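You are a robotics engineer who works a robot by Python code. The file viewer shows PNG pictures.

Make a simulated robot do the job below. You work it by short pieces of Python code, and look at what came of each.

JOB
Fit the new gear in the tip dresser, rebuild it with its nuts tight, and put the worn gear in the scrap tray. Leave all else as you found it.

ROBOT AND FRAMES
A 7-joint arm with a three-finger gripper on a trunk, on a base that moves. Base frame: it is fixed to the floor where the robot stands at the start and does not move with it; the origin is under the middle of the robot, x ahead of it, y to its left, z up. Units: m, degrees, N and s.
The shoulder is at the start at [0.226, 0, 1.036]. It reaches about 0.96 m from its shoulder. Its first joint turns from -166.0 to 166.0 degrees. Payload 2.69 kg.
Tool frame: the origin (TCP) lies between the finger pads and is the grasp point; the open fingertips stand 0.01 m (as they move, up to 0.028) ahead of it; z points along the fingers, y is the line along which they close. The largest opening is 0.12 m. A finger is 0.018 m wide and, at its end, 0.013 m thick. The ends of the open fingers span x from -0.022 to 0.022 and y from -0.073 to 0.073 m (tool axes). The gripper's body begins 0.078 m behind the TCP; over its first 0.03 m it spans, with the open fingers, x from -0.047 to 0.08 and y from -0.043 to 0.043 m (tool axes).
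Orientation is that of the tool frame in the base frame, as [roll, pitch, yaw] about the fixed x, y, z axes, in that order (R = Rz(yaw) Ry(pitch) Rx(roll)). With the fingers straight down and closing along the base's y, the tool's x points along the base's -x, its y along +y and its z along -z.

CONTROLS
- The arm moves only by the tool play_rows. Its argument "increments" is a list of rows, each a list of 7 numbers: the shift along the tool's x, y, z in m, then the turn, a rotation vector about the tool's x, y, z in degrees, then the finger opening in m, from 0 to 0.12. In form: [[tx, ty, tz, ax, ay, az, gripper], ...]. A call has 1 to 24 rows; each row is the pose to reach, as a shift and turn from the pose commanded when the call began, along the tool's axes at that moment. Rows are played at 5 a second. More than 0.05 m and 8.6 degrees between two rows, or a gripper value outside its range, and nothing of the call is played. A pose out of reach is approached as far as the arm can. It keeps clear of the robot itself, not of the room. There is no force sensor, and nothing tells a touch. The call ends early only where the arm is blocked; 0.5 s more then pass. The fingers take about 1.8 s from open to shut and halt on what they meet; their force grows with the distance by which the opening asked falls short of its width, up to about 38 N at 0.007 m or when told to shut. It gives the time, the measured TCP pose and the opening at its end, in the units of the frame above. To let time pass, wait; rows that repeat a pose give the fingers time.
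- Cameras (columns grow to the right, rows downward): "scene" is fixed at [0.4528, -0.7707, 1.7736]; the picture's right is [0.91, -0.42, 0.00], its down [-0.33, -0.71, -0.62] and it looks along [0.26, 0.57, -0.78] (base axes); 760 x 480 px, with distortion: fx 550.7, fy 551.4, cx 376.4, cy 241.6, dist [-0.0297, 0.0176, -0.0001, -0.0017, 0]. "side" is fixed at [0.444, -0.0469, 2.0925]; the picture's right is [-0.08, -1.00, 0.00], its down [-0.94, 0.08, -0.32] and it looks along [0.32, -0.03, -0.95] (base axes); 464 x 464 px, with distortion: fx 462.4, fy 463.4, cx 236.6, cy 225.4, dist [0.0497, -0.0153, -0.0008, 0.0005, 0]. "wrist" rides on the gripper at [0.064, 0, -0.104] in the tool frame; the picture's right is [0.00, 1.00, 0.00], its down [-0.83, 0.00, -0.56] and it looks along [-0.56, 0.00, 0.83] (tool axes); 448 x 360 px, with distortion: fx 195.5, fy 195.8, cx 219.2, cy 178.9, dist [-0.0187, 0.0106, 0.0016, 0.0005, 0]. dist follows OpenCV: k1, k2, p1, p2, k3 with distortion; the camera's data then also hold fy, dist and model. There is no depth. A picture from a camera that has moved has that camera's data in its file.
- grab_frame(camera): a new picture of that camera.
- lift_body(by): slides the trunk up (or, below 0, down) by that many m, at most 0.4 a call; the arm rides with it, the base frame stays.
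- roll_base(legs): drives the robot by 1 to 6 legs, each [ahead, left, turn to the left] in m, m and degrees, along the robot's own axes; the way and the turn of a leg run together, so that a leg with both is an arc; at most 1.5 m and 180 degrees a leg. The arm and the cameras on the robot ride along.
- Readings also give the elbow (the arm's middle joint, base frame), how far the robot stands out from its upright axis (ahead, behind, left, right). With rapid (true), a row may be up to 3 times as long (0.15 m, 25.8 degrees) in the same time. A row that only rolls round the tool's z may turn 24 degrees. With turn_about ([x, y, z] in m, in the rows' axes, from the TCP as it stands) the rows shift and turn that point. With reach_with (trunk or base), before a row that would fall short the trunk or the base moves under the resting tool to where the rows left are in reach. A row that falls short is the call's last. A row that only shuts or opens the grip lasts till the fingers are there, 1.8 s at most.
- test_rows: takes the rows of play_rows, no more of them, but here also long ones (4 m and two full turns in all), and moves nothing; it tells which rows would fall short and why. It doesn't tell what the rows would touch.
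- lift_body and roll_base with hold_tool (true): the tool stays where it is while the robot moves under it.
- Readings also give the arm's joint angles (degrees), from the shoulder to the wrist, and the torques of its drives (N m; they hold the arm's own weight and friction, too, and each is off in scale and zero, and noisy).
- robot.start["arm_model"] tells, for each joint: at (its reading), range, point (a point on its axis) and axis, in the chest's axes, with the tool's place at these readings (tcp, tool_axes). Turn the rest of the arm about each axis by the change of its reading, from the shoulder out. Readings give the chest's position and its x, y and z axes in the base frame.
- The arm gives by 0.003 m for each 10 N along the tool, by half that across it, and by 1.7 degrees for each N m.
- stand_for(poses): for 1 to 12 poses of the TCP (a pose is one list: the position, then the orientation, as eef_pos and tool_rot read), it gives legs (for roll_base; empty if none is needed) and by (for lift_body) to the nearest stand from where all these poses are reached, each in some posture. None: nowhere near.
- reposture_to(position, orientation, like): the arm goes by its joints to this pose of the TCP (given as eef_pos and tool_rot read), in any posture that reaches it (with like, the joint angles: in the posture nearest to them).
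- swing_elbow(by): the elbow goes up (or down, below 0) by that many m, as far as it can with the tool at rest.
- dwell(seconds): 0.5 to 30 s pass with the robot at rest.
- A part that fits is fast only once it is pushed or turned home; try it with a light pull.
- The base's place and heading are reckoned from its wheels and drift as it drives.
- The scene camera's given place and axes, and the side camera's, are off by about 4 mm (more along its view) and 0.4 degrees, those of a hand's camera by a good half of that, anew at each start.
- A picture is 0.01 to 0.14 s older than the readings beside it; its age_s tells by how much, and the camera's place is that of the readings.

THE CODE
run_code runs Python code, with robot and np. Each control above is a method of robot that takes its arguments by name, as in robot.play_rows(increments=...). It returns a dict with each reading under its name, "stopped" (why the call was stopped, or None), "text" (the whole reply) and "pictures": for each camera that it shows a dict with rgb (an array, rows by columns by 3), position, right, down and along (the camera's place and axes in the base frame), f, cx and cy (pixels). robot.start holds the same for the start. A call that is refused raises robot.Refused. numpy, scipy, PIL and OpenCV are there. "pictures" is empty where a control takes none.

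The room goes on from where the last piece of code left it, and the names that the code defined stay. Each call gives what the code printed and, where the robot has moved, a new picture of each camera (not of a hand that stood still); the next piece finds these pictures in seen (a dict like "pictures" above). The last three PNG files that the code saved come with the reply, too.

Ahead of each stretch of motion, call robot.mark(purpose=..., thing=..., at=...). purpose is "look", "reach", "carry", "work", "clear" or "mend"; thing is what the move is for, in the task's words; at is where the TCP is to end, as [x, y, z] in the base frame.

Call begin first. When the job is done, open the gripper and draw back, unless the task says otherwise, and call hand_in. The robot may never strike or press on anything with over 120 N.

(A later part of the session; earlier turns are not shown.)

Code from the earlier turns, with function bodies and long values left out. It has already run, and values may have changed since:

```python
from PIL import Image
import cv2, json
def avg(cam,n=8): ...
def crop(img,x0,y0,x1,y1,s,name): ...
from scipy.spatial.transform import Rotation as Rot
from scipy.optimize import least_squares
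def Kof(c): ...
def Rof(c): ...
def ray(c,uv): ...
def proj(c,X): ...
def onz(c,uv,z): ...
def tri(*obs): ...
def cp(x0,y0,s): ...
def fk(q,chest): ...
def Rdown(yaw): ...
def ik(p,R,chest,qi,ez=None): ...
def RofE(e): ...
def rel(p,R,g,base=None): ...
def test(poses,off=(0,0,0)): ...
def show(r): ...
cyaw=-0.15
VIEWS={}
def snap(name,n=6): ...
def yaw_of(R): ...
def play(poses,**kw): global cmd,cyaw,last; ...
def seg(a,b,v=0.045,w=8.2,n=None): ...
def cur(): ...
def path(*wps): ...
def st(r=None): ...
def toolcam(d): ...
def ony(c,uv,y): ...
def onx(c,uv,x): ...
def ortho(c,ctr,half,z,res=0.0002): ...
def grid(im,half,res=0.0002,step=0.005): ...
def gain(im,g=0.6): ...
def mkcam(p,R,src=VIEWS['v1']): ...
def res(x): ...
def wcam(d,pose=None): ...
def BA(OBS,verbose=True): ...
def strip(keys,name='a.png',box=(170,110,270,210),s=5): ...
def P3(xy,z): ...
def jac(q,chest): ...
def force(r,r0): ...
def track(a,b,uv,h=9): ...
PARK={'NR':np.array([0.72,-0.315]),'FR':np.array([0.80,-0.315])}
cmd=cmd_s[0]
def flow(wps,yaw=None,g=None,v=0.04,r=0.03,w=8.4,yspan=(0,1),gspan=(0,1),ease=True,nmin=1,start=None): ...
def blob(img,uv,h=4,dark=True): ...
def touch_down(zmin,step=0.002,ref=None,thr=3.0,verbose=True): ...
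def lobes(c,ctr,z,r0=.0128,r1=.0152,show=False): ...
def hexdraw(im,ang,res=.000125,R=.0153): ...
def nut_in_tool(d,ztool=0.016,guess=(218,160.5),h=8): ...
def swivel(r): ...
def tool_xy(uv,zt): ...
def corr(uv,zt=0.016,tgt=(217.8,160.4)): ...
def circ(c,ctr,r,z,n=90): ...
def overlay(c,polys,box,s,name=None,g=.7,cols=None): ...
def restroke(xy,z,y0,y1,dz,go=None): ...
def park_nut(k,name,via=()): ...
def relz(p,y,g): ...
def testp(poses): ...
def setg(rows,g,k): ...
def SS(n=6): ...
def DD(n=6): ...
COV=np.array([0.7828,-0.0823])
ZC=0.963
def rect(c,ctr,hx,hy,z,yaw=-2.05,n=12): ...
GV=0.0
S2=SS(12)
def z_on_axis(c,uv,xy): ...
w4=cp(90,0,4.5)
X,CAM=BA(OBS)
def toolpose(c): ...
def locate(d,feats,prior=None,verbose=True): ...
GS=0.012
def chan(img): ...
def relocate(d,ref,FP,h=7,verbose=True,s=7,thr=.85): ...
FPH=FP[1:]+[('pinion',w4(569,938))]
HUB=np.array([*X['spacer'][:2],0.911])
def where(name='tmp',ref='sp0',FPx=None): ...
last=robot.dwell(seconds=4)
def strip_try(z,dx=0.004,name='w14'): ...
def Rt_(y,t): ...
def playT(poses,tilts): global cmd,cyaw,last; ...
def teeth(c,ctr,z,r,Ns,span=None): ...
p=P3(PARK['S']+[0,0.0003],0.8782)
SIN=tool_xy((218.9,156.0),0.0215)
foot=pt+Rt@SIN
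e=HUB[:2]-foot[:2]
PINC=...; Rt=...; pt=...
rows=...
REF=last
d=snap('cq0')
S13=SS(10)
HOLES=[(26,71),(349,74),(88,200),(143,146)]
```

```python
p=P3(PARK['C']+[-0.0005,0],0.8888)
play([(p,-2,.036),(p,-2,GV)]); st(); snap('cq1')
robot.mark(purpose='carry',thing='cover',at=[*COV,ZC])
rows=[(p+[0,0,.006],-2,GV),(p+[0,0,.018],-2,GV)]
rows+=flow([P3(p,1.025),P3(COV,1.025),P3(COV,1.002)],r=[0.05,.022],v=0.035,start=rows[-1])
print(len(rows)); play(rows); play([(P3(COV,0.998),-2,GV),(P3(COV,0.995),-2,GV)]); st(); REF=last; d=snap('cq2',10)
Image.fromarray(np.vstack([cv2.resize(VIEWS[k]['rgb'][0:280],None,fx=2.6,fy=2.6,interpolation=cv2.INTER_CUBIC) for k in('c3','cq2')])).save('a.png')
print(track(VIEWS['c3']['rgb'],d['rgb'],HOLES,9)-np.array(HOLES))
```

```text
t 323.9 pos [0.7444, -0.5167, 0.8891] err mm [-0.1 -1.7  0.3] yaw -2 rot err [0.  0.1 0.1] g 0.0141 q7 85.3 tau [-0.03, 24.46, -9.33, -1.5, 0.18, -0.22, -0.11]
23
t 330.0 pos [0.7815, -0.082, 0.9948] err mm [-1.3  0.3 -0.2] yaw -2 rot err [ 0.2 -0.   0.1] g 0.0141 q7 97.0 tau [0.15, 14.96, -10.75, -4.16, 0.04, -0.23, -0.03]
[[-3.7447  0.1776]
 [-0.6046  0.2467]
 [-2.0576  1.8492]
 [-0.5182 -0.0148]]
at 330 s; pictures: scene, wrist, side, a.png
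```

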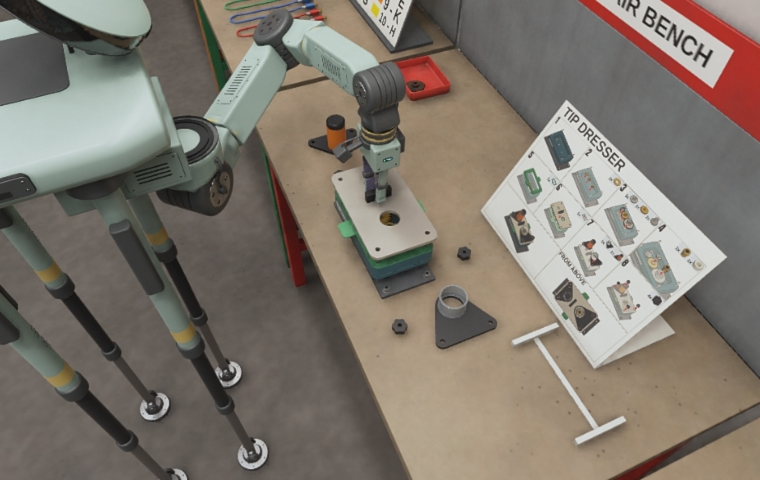

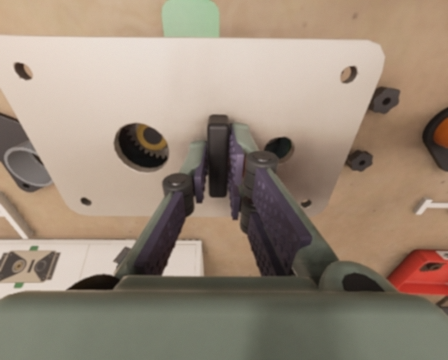

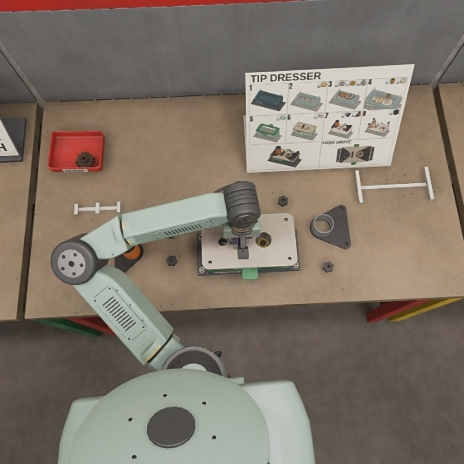

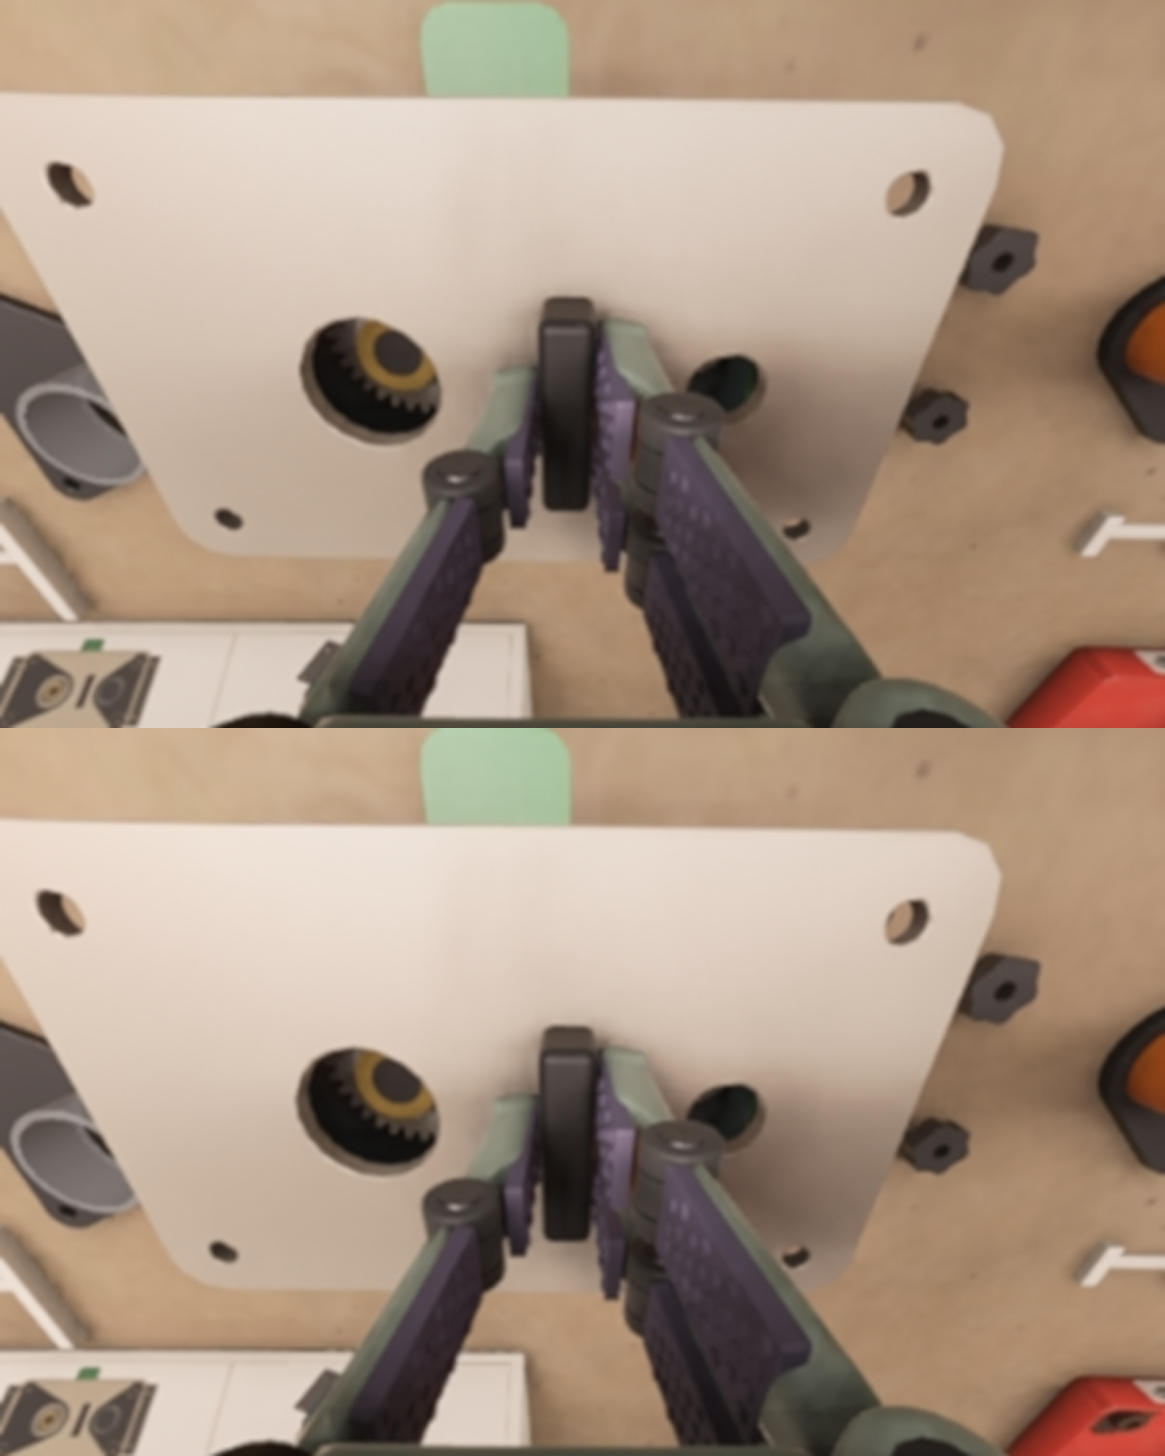

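```python
def omatch(cref,cnew,Xf,half=0.008,search=0.005,res=0.0002,color=True):
    A=ortho(cref,Xf,half,Xf[2],res); B=ortho(cnew,Xf,half+search,Xf[2],res)
    A,B=(chan(A),chan(B)) if color else (A.astype(np.float32).mean(2),B.astype(np.float32).mean(2))
    R=cv2.matchTemplate(B,A,cv2.TM_CCOEFF_NORMED); _,mx,_,loc=cv2.minMaxLoc(R)
    du,dv=(np.array(loc)-(B.shape[0]-A.shape[0])/2)*res
    return proj(cnew,np.array(Xf)+[-dv,-du,0])[0],mx
def olocate(d,cref,feats,verbose=True,thr=.75):
    c=wcam(d,cmd)
    for it in range(2):
        out=[]
        for Xf,h in feats:
            uv,mx=omatch(cref,c,Xf,h)
            if mx>thr: out.append((Xf,uv))
        c,pt,Rt=locate(d,out,verbose=verbose and it==1)
    if verbose: print(len(out),'of',len(feats),'resid',[tuple((proj(c,a)[0]-b).round(1)) for a,b in out])
    return c,pt,Rt
# reference c1: seated cover
CAM['c1']=dict(CAM['c0']); CAM['c1']['rgb']=VIEWS['c1']['rgb']
f0=[(onz(CAM['c0'],u,z),h) for u,z,h in [((410,107),.865,.012),((378,174),.865,.012),((141,149),.9328,.012),((377,9),.848,.008),((367,76),.948,.005),((84,204),.935,.007),((434,224),.853,.01),((201,254),.852,.01)]]
save=(list(cmd),cyaw); cmd[:]=list(VIEWS['c1']['cmd'])
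CAM['c1'],pt1,Rt1=olocate(VIEWS['c1'],CAM['c0'],f0); cmd[:]=save[0]
c1=CAM['c1']
fC=[(onz(c1,u,z),h) for u,z,h in [((408,107),.865,.008),((377,174),.865,.008),((141,149),.9328,.009),((376,9),.848,.008),((435,224),.853,.01),((201,254),.852,.01),((21,273),.875,.015)]]
c,pt,Rt=olocate(VIEWS['cq2'],c1,fC); CAM['cq2']=c
print('seated tool',pt1,'yaw',yaw_of(Rt1),'now',pt,yaw_of(Rt))
# cover holes in the tool frame now
STUD={k:np.array([*X[k][:2]]) for k in('NR','FR','NL','FL')}
ctr=np.mean(list(STUD.values()),0); Rz=Rot.from_euler('z',-1.95,degrees=True).as_matrix()[:2,:2]
print(ctr,{k:(Rz.T@(v-ctr)).round(4) for k,v in STUD.items()})
overlay(c,[circ(c,STUD[k],.005,pt[2]-pt1[2]+.9319,30) for k in STUD]+[circ(c,X['cutter'],.019,pt[2]-pt1[2]+.9319,40)],(0,30,400,230),3.6,'a.png')
overlay(c1,[circ(c1,STUD[k],.005,.9319,30) for k in STUD]+[circ(c1,X['cutter'],.019,.9319,40)],(0,30,400,230),3.6,'b.png')
```

```text
tool at [ 0.7806 -0.0829  0.9643] minus cmd (mm) [-2.2 -0.6  1.3] rot [ 0.1  -0.17  0.22] rms 1.08
8 of 8 resid [(np.float64(0.4), np.float64(0.1)), (np.float64(0.2), np.float64(0.1)), (np.float64(-0.0), np.float64(-0.0)), (np.float64(-1.1), np.float64(-0.1)), (np.float64(0.4), np.float64(0.2)), (np.float64(-0.0), np.float64(-0.1)), (np.float64(0.2), np.float64(0.1)), (np.float64(-0.1), np.float64(-0.5))]
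tool at [ 0.7802 -0.0813  0.9894] minus cmd (mm) [-2.6  1.  -5.6] rot [ 0.13 -1.28  0.22] rms 4.38
6 of 7 resid [(np.float64(2.9), np.float64(-1.1)), (np.float64(1.0), np.float64(-0.4)), (np.float64(-2.6), np.float64(2.2)), (np.float64(0.6), np.float64(-0.8)), (np.float64(-0.7), np.float64(-0.9)), (np.float64(-1.2), np.float64(-0.7))]
seated tool [ 0.7806 -0.0829  0.9643] yaw -1.7787619058609718 now [ 0.7802 -0.0813  0.9894] -1.7813504589466762
[ 0.7809 -0.1022] {'NR': array([-0.0515, -0.0997]), 'FR': array([ 0.0518, -0.0998]), 'NL': array([-0.0521,  0.0995]), 'FL': array([0.0518, 0.1   ])}
at 330 s; pictures: a.png, b.png
```

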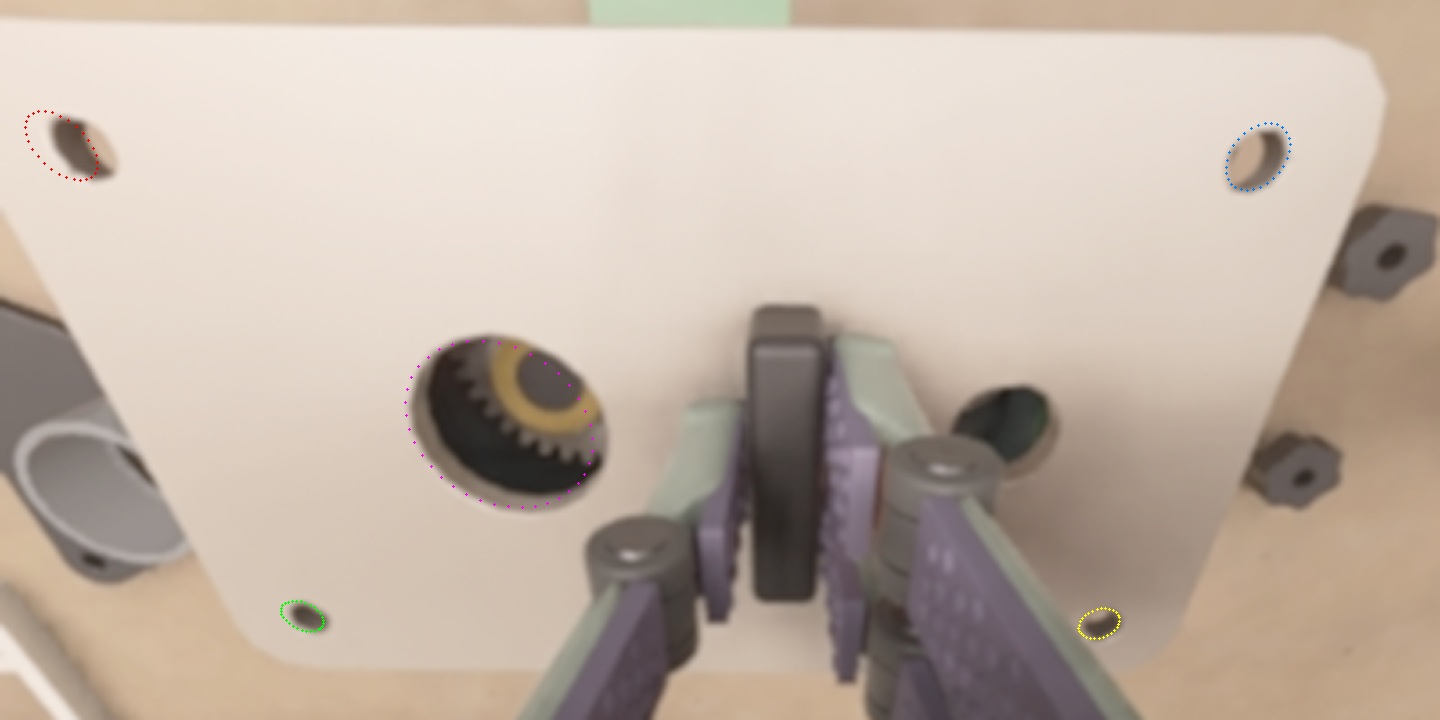

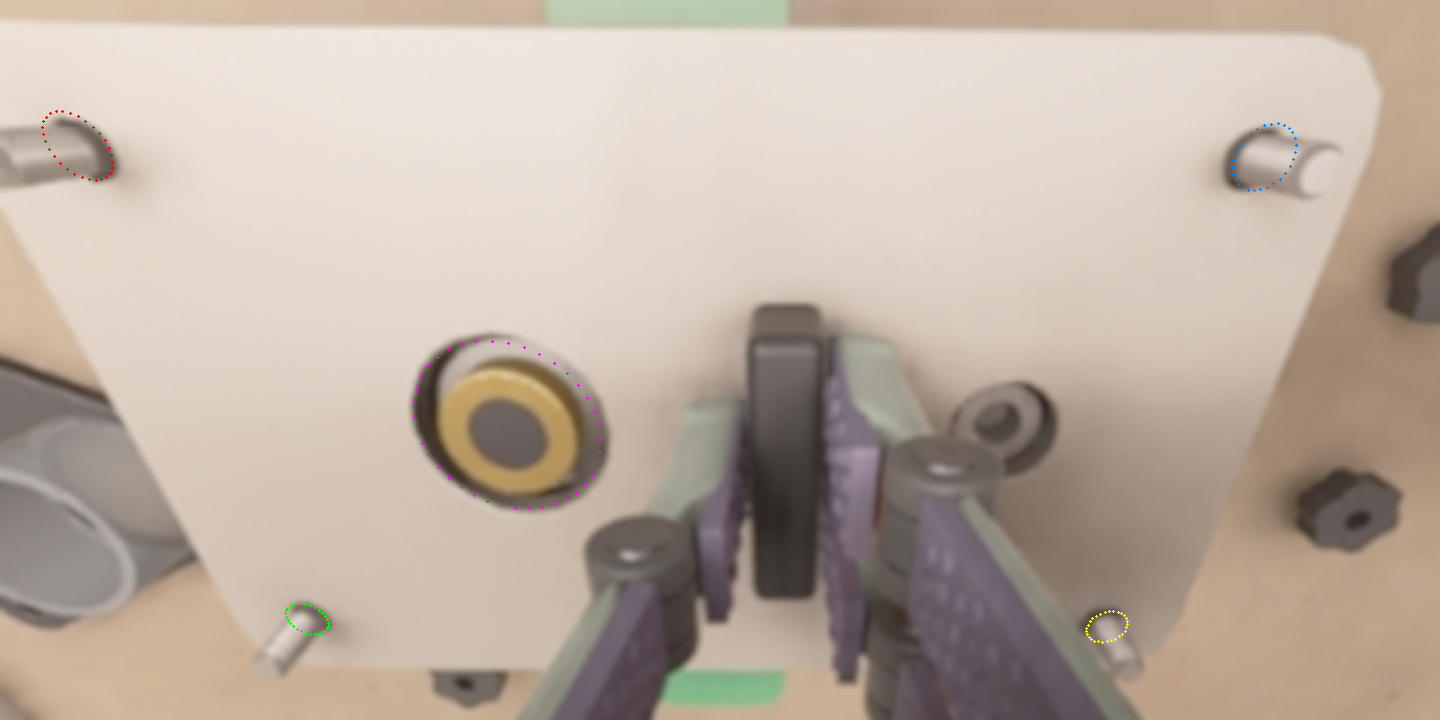

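```python
def olocate2(d,feats,verbose=True,thr=.7,c=None):
    c=c or wcam(d,cmd)
    for it in range(2):
        out=[]
        for cref,Xf,h in feats:
            uv,mx=omatch(cref,c,Xf,h,search=0.004)
            if mx>thr: out.append((Xf,uv))
        c0=wcam(d,cmd); Xs=np.array([f[0] for f in out]); U=np.array([f[1] for f in out])
        mk=lambda x: mkcam(c0['position']+x[:3],Rof(c0)@Rot.from_rotvec(x[3:]).as_matrix().T,d)
        f=lambda x: np.r_[((proj(mk(x),Xs)-U)/.3).ravel(),x[:3]/.002,x[3:]/np.radians(.2)]
        s=least_squares(f,np.zeros(6),x_scale=.001,loss='cauchy',f_scale=1.5); c=mk(s.x); pt,Rt=toolpose(c)
    if verbose: print('tool',pt,'-cmd',((pt-cmd[0])*1000).round(1),'rot',np.degrees(s.x[3:]).round(2),len(out),'of',len(feats),'resid',(proj(c,Xs)-U).round(1).tolist())
    return c,pt,Rt
cs=CAM['sp0']
fC=[(c1,onz(c1,u,z),h) for u,z,h in [((408,107),.865,.008),((377,174),.865,.008),((376,9),.848,.008),((317,21),.848,.006),((435,224),.853,.01),((201,254),.852,.01),((21,273),.875,.015)]]
fC+=[(cs,onz(cs,u,.9215),.006) for u in (w4(1150,410),w4(1095,625))]
c,pt,Rt=olocate2(VIEWS['cq2'],fC); CAM['cq2']=c
c3_,pt3,_=olocate2(VIEWS['c3'],fC)
print(pt-pt1)
overlay(c,[proj(c,[f[1] for f in fC]),circ(c,X['cutter'],.006,.9328,20)],(0,0,448,280),3,'a.png')
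```

```text
tool [ 0.7803 -0.0819  0.9938] -cmd [-2.5  0.4 -1.2] rot [ 0.02 -0.19  0.18] 8 of 9 resid [[0.1, -0.0], [-0.2, 0.1], [-5.7, 5.5], [-0.8, -0.1], [0.3, -0.0], [-0.1, -0.0], [0.0, 0.1], [0.2, -5.1]]
tool [ 0.7798 -0.0819  0.9953] -cmd [-3.   0.4  0.3] rot [-0.01 -0.13 -0.  ] 8 of 9 resid [[0.2, 0.1], [-0.2, 0.1], [-0.4, 0.0], [0.3, -0.1], [-0.0, -0.2], [-0.0, 0.1], [0.3, -3.5], [-2.5, -7.7]]
[-0.0004  0.0011  0.0294]
at 330 s; pictures: a.png
```

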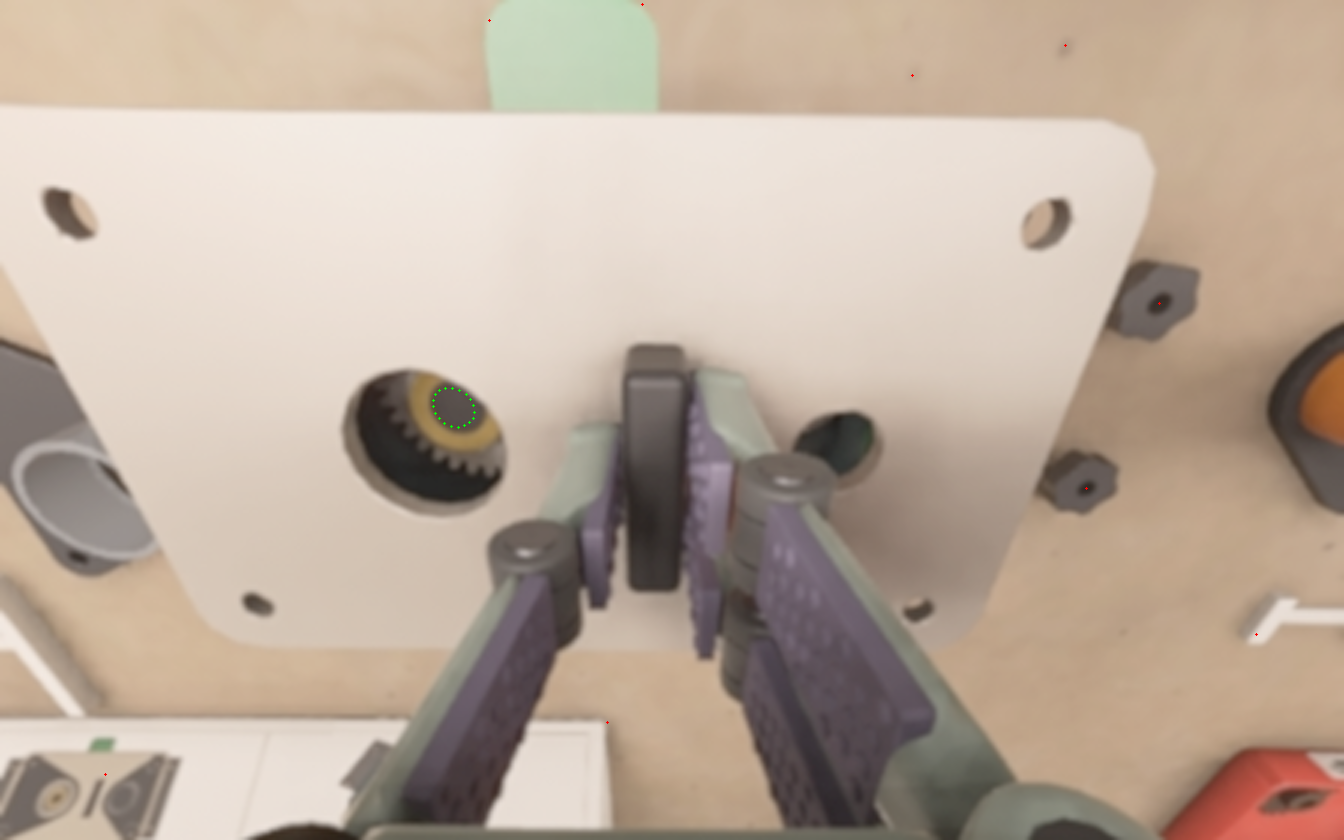

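```python
CV=COV+[0.0004,-0.0009]
fC2=[f for i,f in enumerate(fC) if i in(0,1,2,4,5,6)]
play([(P3(CV,0.993),-2,GV)]); REF=last; d=snap('cq3'); c,pt,Rt=olocate2(d,fC2); print((pt-pt1)*1000)
e=(pt1-pt)[:2]
if np.linalg.norm(e)<.0012:
    CV=CV+.5*e
    play([(P3(CV,0.990),-2,GV),(P3(CV,0.987),-2,GV)]); F=force(last,REF); d=snap('cq4'); c,pt,Rt=olocate2(d,fC2); print(F,(pt-pt1)*1000)
    if F[2]>-4:
        play([(P3(CV,0.983),-2,GV),(P3(CV,0.979),-2,GV)]); F=force(last,REF); d=snap('cq4'); c,pt,Rt=olocate2(d,fC2); print(F,(pt-pt1)*1000)
crop(d['rgb'],0,0,448,280,3,'a.png')
crop(gain(avg('scene',6)['rgb'],.8),315,140,455,305,7,'b.png')
```

```text
tool [ 0.7805 -0.0835  0.9939] -cmd [-2.7 -0.3  0.9] rot [ 0.02 -0.05  0.19] 6 of 6 resid [[0.0, 0.0], [-0.1, 0.0], [-5.9, 5.6], [0.4, -0.0], [0.0, -0.3], [-0.1, 0.1]]
[-0.0875 -0.5448 29.5899]
tool [ 0.7813 -0.0832  0.9873] -cmd [-1.9 -0.3  0.3] rot [ 0.17 -0.04  0.3 ] 6 of 6 resid [[0.0, 0.0], [-0.1, 0.0], [-0.1, 5.1], [0.3, -0.0], [-0.0, -0.2], [-0.0, 0.0]]
[ 0.7 -1.   0.8] [ 0.6947 -0.2601 22.9522]
tool [ 0.7814 -0.0826  0.9792] -cmd [-1.8  0.3  0.2] rot [0.07 0.02 0.23] 6 of 6 resid [[-0.1, -0.1], [-0.3, -0.0], [0.2, 3.1], [0.4, 0.0], [-0.1, -0.2], [0.0, 0.1]]
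[ 0.2 -0.1  2. ] [ 0.836   0.337  14.9118]
at 332 s; pictures: scene, wrist, side, a.png, b.png
```

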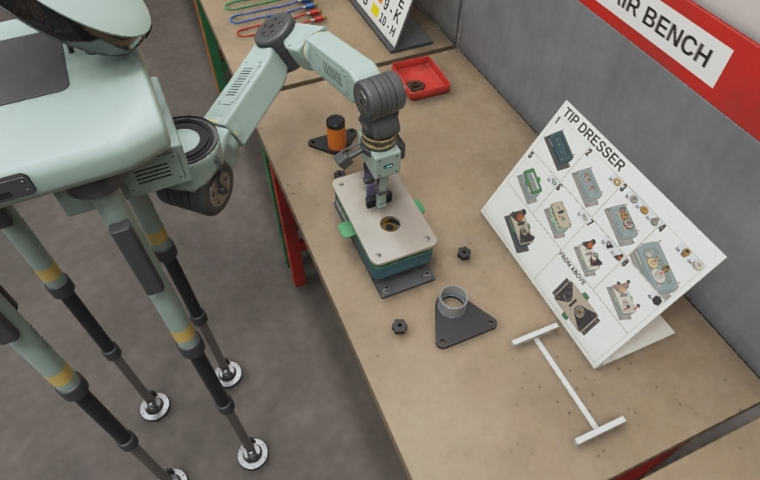

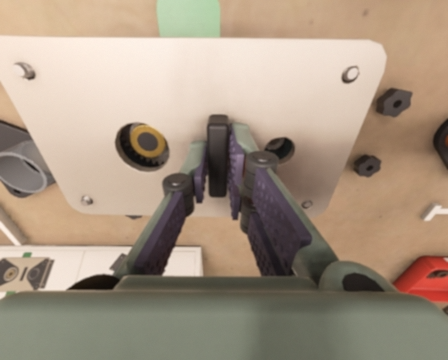

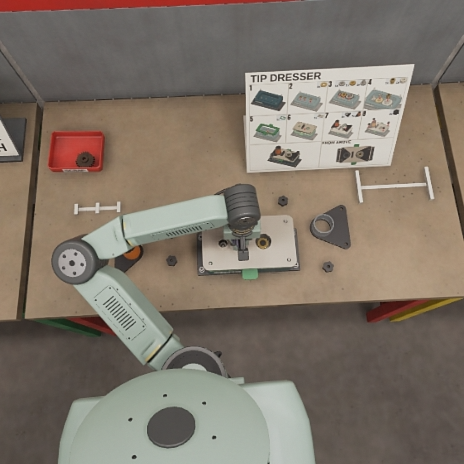

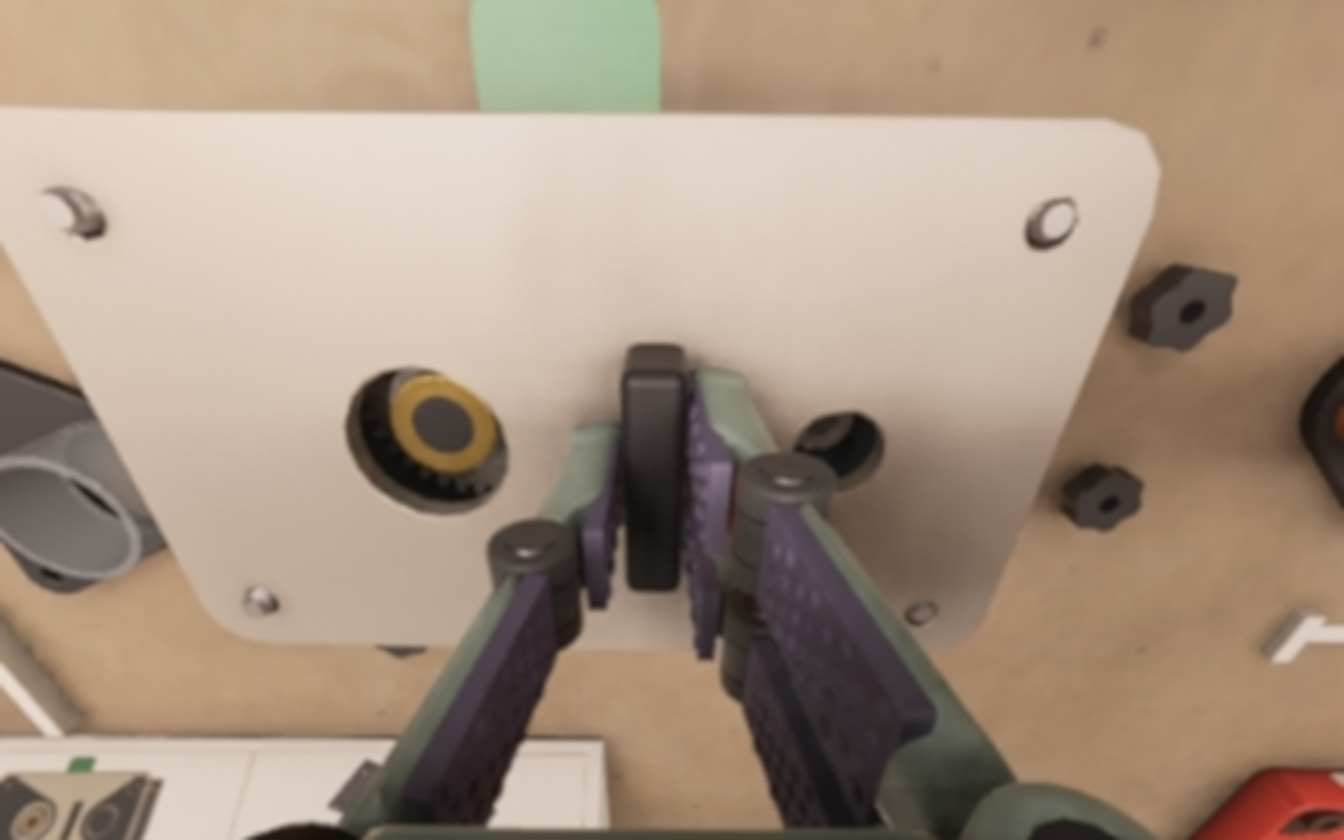

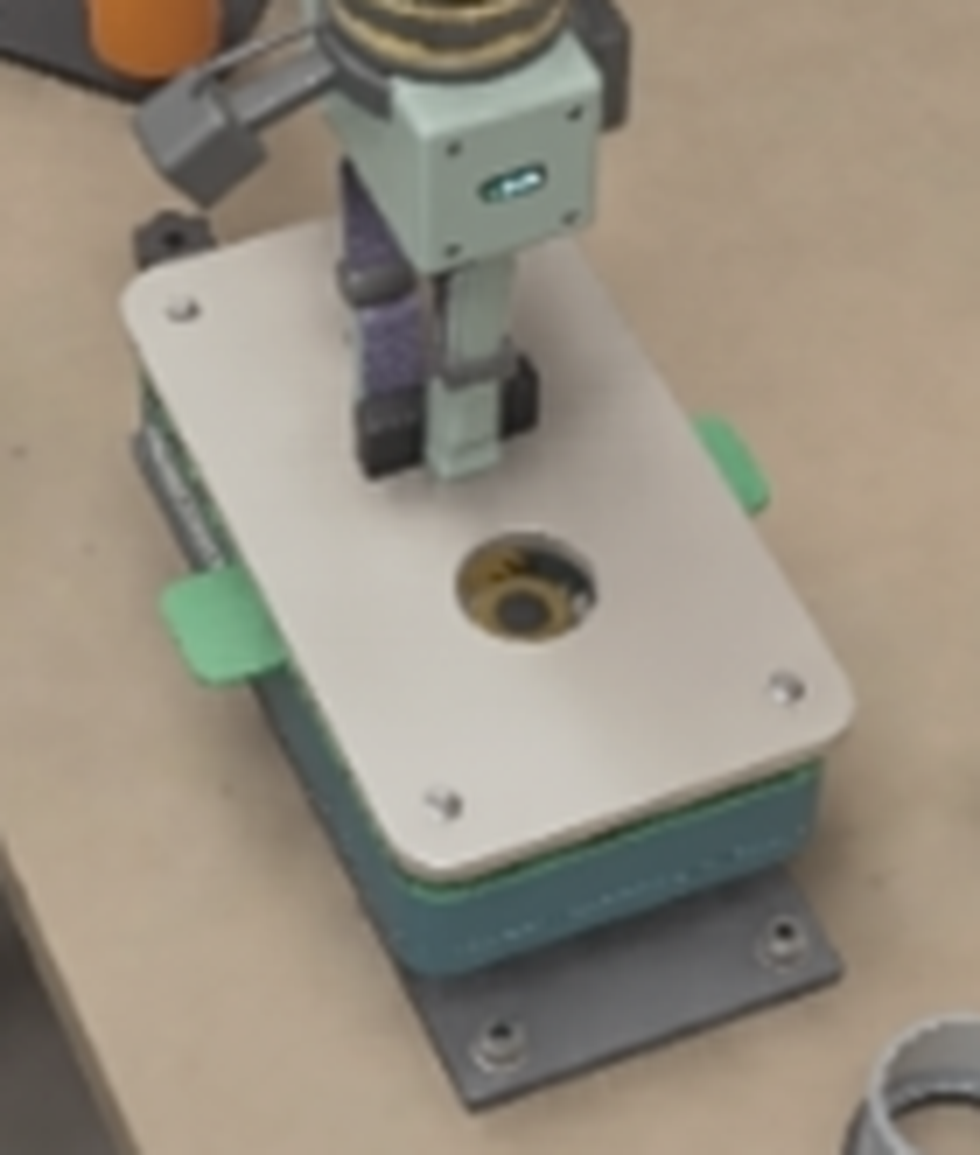

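```python
import inspect
rC0=last
robot.mark(purpose="carry",thing="cover",at=[0.7828,-0.0829,0.963])
play(flow([P3((0.7828,-0.0829),0.967)],v=0.005))
st(); print(force(last,rC0))
d=snap('cq5'); olocate2(d,fC2); print(pt1)
strip(['c1','cq5'],box=(0,0,448,360),s=2)
```

```text
t 333.6 pos [0.7815, -0.0833, 0.9673] err mm [-1.3 -0.4  0.3] yaw -2.0 rot err [ 0.2 -0.   0.2] g 0.0141 q7 96.3 tau [0.65, 14.92, -11.07, -4.34, 0.08, -0.78, 0.01]
[-0.2 -2.1  0.1]
tool [ 0.7811 -0.0832  0.9662] -cmd [-1.7 -0.3 -0.8] rot [ 0.21 -0.09  0.25] 6 of 6 resid [[0.2, -0.2], [-0.1, 0.0], [-1.6, 0.1], [0.2, 0.0], [-0.1, -0.1], [-0.0, -0.0]]
[ 0.7806 -0.0829  0.9643]
at 334 s; pictures: scene, wrist, side, a.png
```

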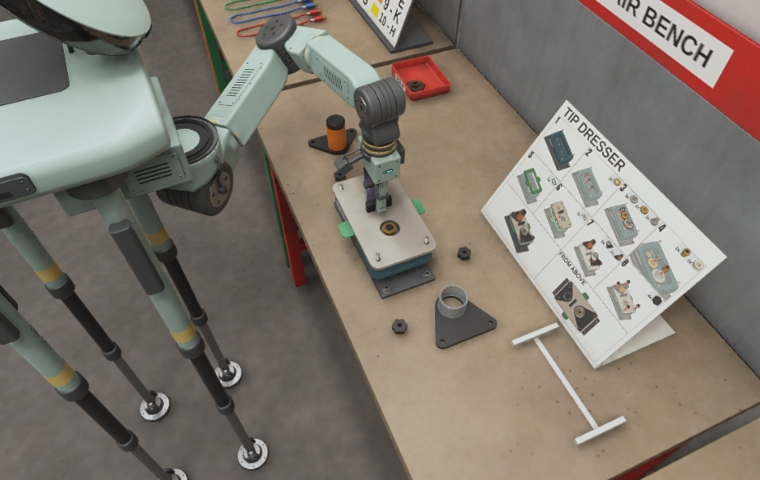

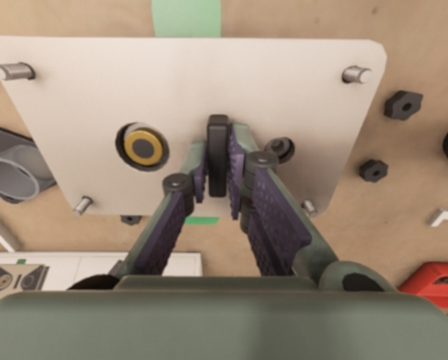

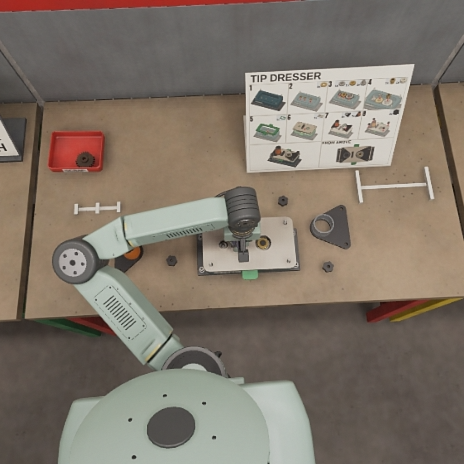

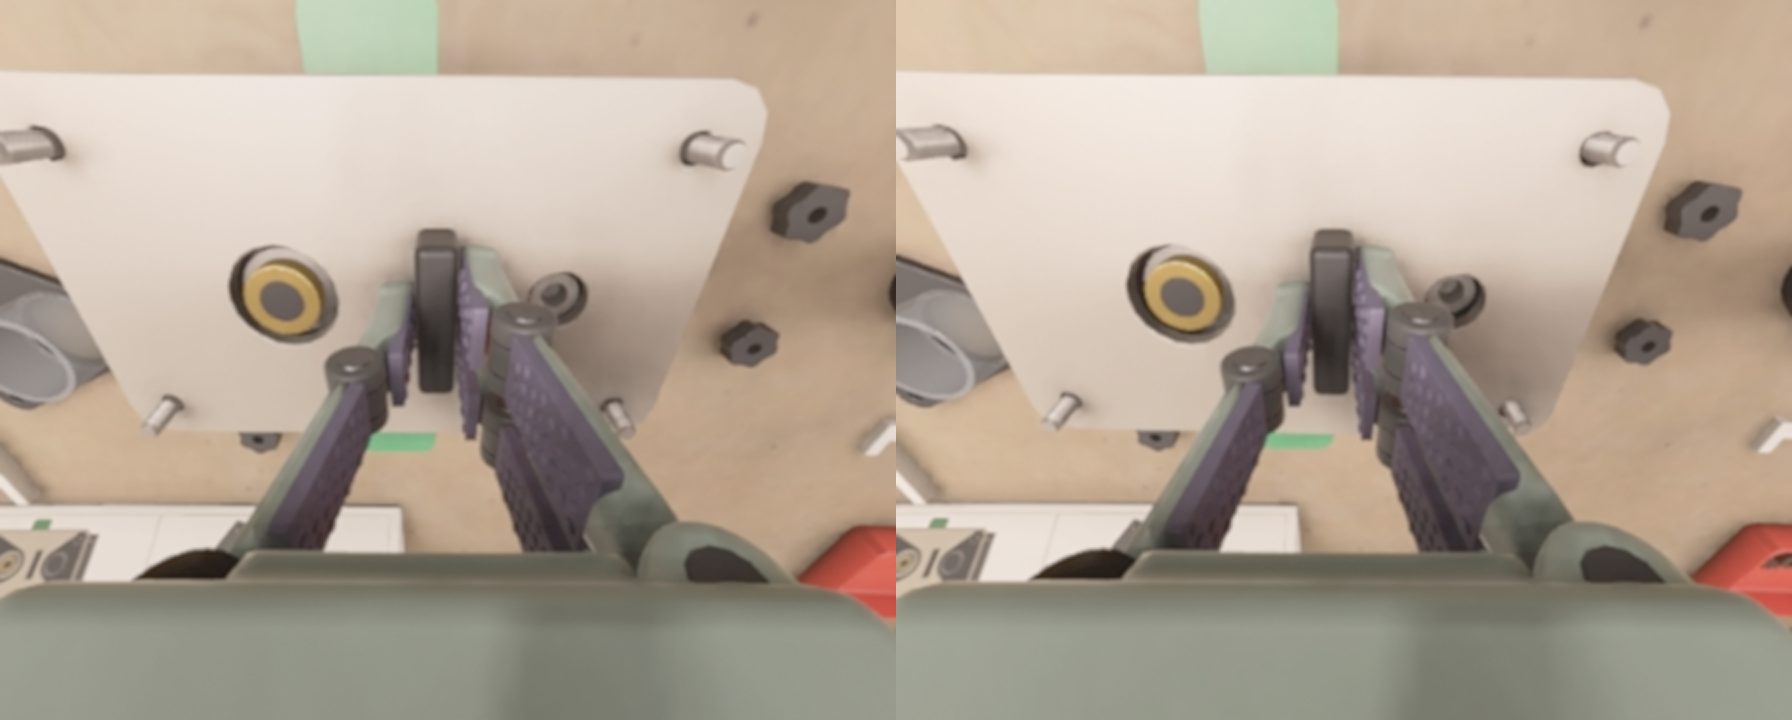

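```python
rC1=last
play([(P3((0.7828,-0.0829),0.9640),-2,0.0),(P3((0.7828,-0.0829),0.9620),-2,0.0)])
st(); print(force(last,rC1))
d=snap('cq6'); olocate2(d,fC2); print(pt1, VIEWS['c1']['meas'][0], VIEWS['c1']['cmd'][0])
strip(['c1','cq6'],box=(0,0,448,360),s=2)
```

```text
t 334.3 pos [0.7815, -0.0827, 0.964] err mm [-1.3  0.2  2. ] yaw -2 rot err [-0.4  0.1  0.2] g 0.0141 q7 96.5 tau [-0.14, 14.99, -9.22, -3.87, -0.15, -0.02, -0.07]
[-0.9  3.2 -3.2]
tool [ 0.7809 -0.0837  0.9637] -cmd [-1.9 -0.8  1.7] rot [-0.33 -0.03  0.35] 6 of 6 resid [[-0.2, 0.1], [-0.4, -0.1], [1.1, -0.0], [0.5, -0.8], [0.0, 0.2], [-0.1, -0.0]]
[ 0.7806 -0.0829  0.9643] [ 0.7811 -0.083   0.9646] [ 0.7828 -0.0823  0.963 ]
at 334 s; pictures: scene, wrist, side, a.png
```

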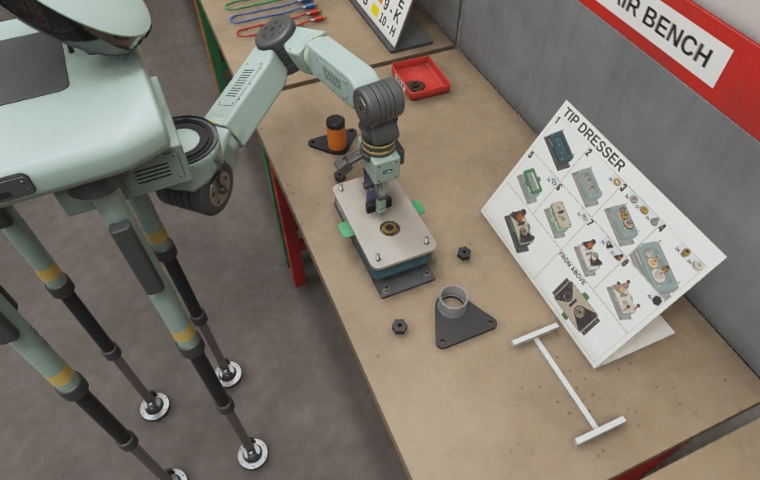

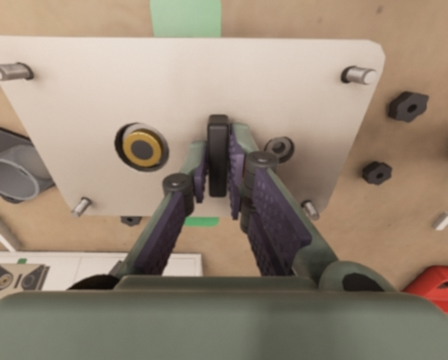

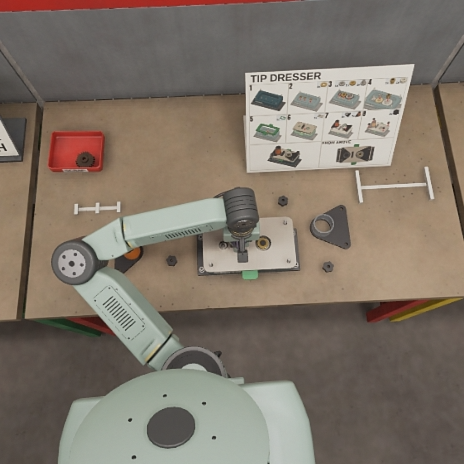

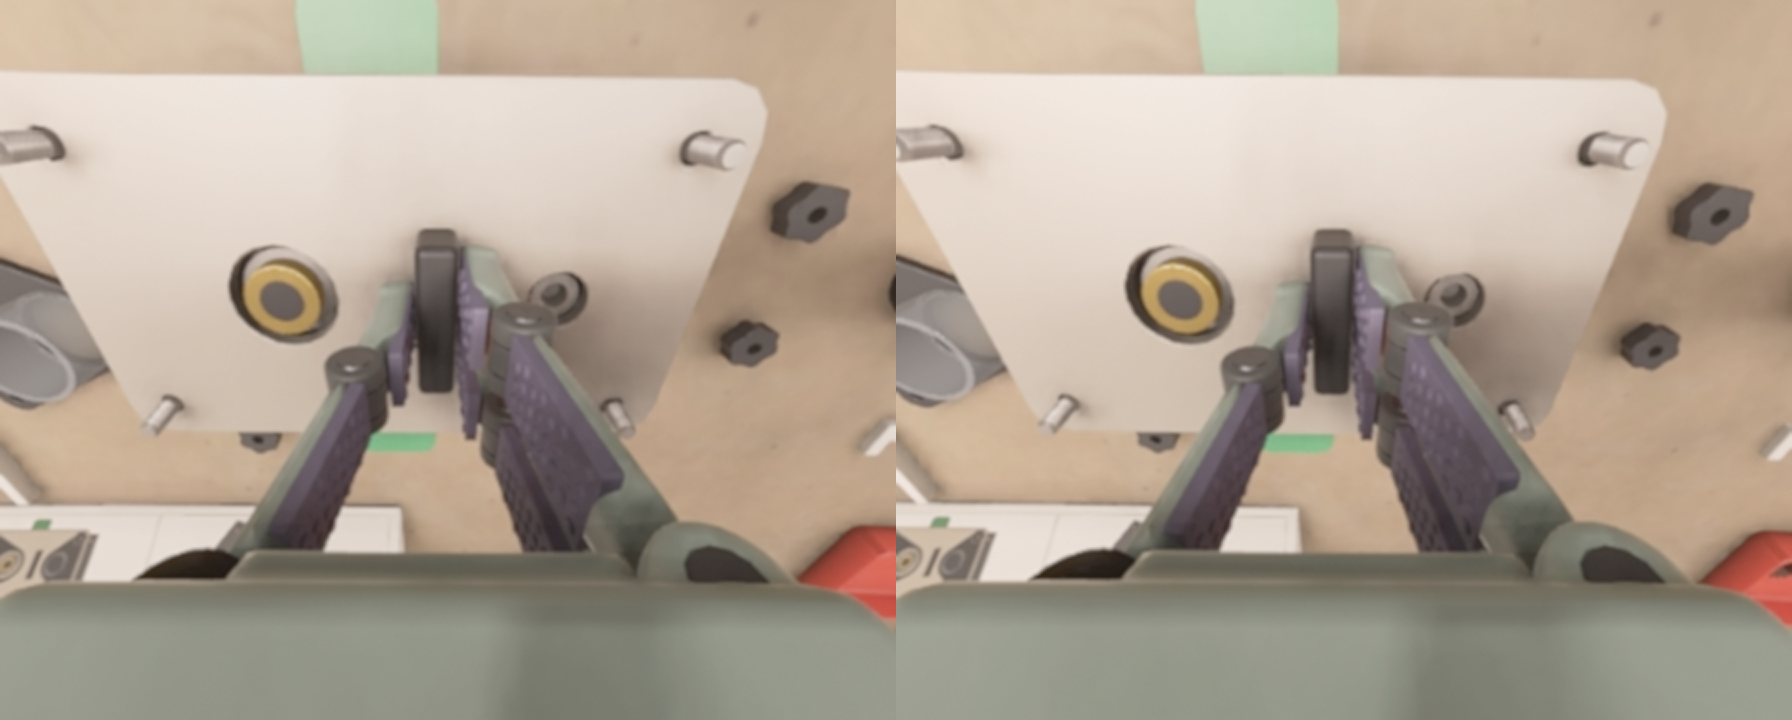

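```python
s=avg('scene',10); dd=avg('side',10)
Image.fromarray(cv2.resize(s['rgb'][95:375,475:735].astype(np.uint8),None,fx=5,fy=5,interpolation=cv2.INTER_CUBIC)).save('a.png')
Image.fromarray(cv2.resize(dd['rgb'][60:180,238:418].astype(np.uint8),None,fx=8,fy=8,interpolation=cv2.INTER_CUBIC)).save('b.png')
ims=[cv2.resize(gain(VIEWS[k]['rgb'],.8),None,fx=1.3,fy=1.3) for k in ['g0b','g1','g2','g3','g4','m1']]
Image.fromarray(np.vstack([np.hstack(ims[:3]),np.hstack(ims[3:])])).save('c.png')
for k in ['g0','g0b','g1','g2','g3','g4','m0','m1','m2','m3','m4']:
    v=VIEWS[k]; print(k,v['cmd'][0].round(4),v['cmd'][2],v['meas'][0],v['meas'][2], round(np.degrees(np.arctan2(-v['cmd'][1][0,1],v['cmd'][1][1,1])),1))
```

```text
g0 [ 0.7802 -0.141   0.975 ] 0.072 [ 0.7759 -0.1409  0.9769] 0.0719 88.0
g0b [ 0.7815 -0.1408  0.975 ] 0.072 [ 0.7811 -0.1401  0.9783] 0.0719 88.0
g1 [ 0.7815 -0.1408  0.975 ] 0.042 [ 0.7812 -0.1401  0.9784] 0.0544 88.0
g2 [ 0.7815 -0.1408  0.997 ] 0.042 [ 0.7792 -0.1413  0.999 ] 0.0544 88.0
g3 [ 0.835 -0.315  0.891] 0.042 [ 0.8338 -0.3149  0.895 ] 0.0544 88.0
g4 [ 0.835 -0.315  0.892] 0.072 [ 0.8343 -0.3164  0.8928] 0.0724 88.0
m0 [ 0.7835 -0.037   1.    ] 0.064 [ 0.782  -0.0372  1.001 ] 0.0635 -92.0
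m1 [ 0.7842 -0.037   1.    ] 0.034 [ 0.7841 -0.0386  1.0002] 0.0452 -92.0
m2 [ 0.7842 -0.037   1.028 ] 0.034 [ 0.7829 -0.0363  1.0297] 0.0452 -92.0
m3 [0.81  0.215 0.914] 0.034 [0.808  0.2155 0.9177] 0.0452 -92.0
m4 [0.81  0.215 0.916] 0.064 [0.8056 0.2154 0.9164] 0.0635 -92.0
at 334 s; pictures: a.png, b.png, c.png
```

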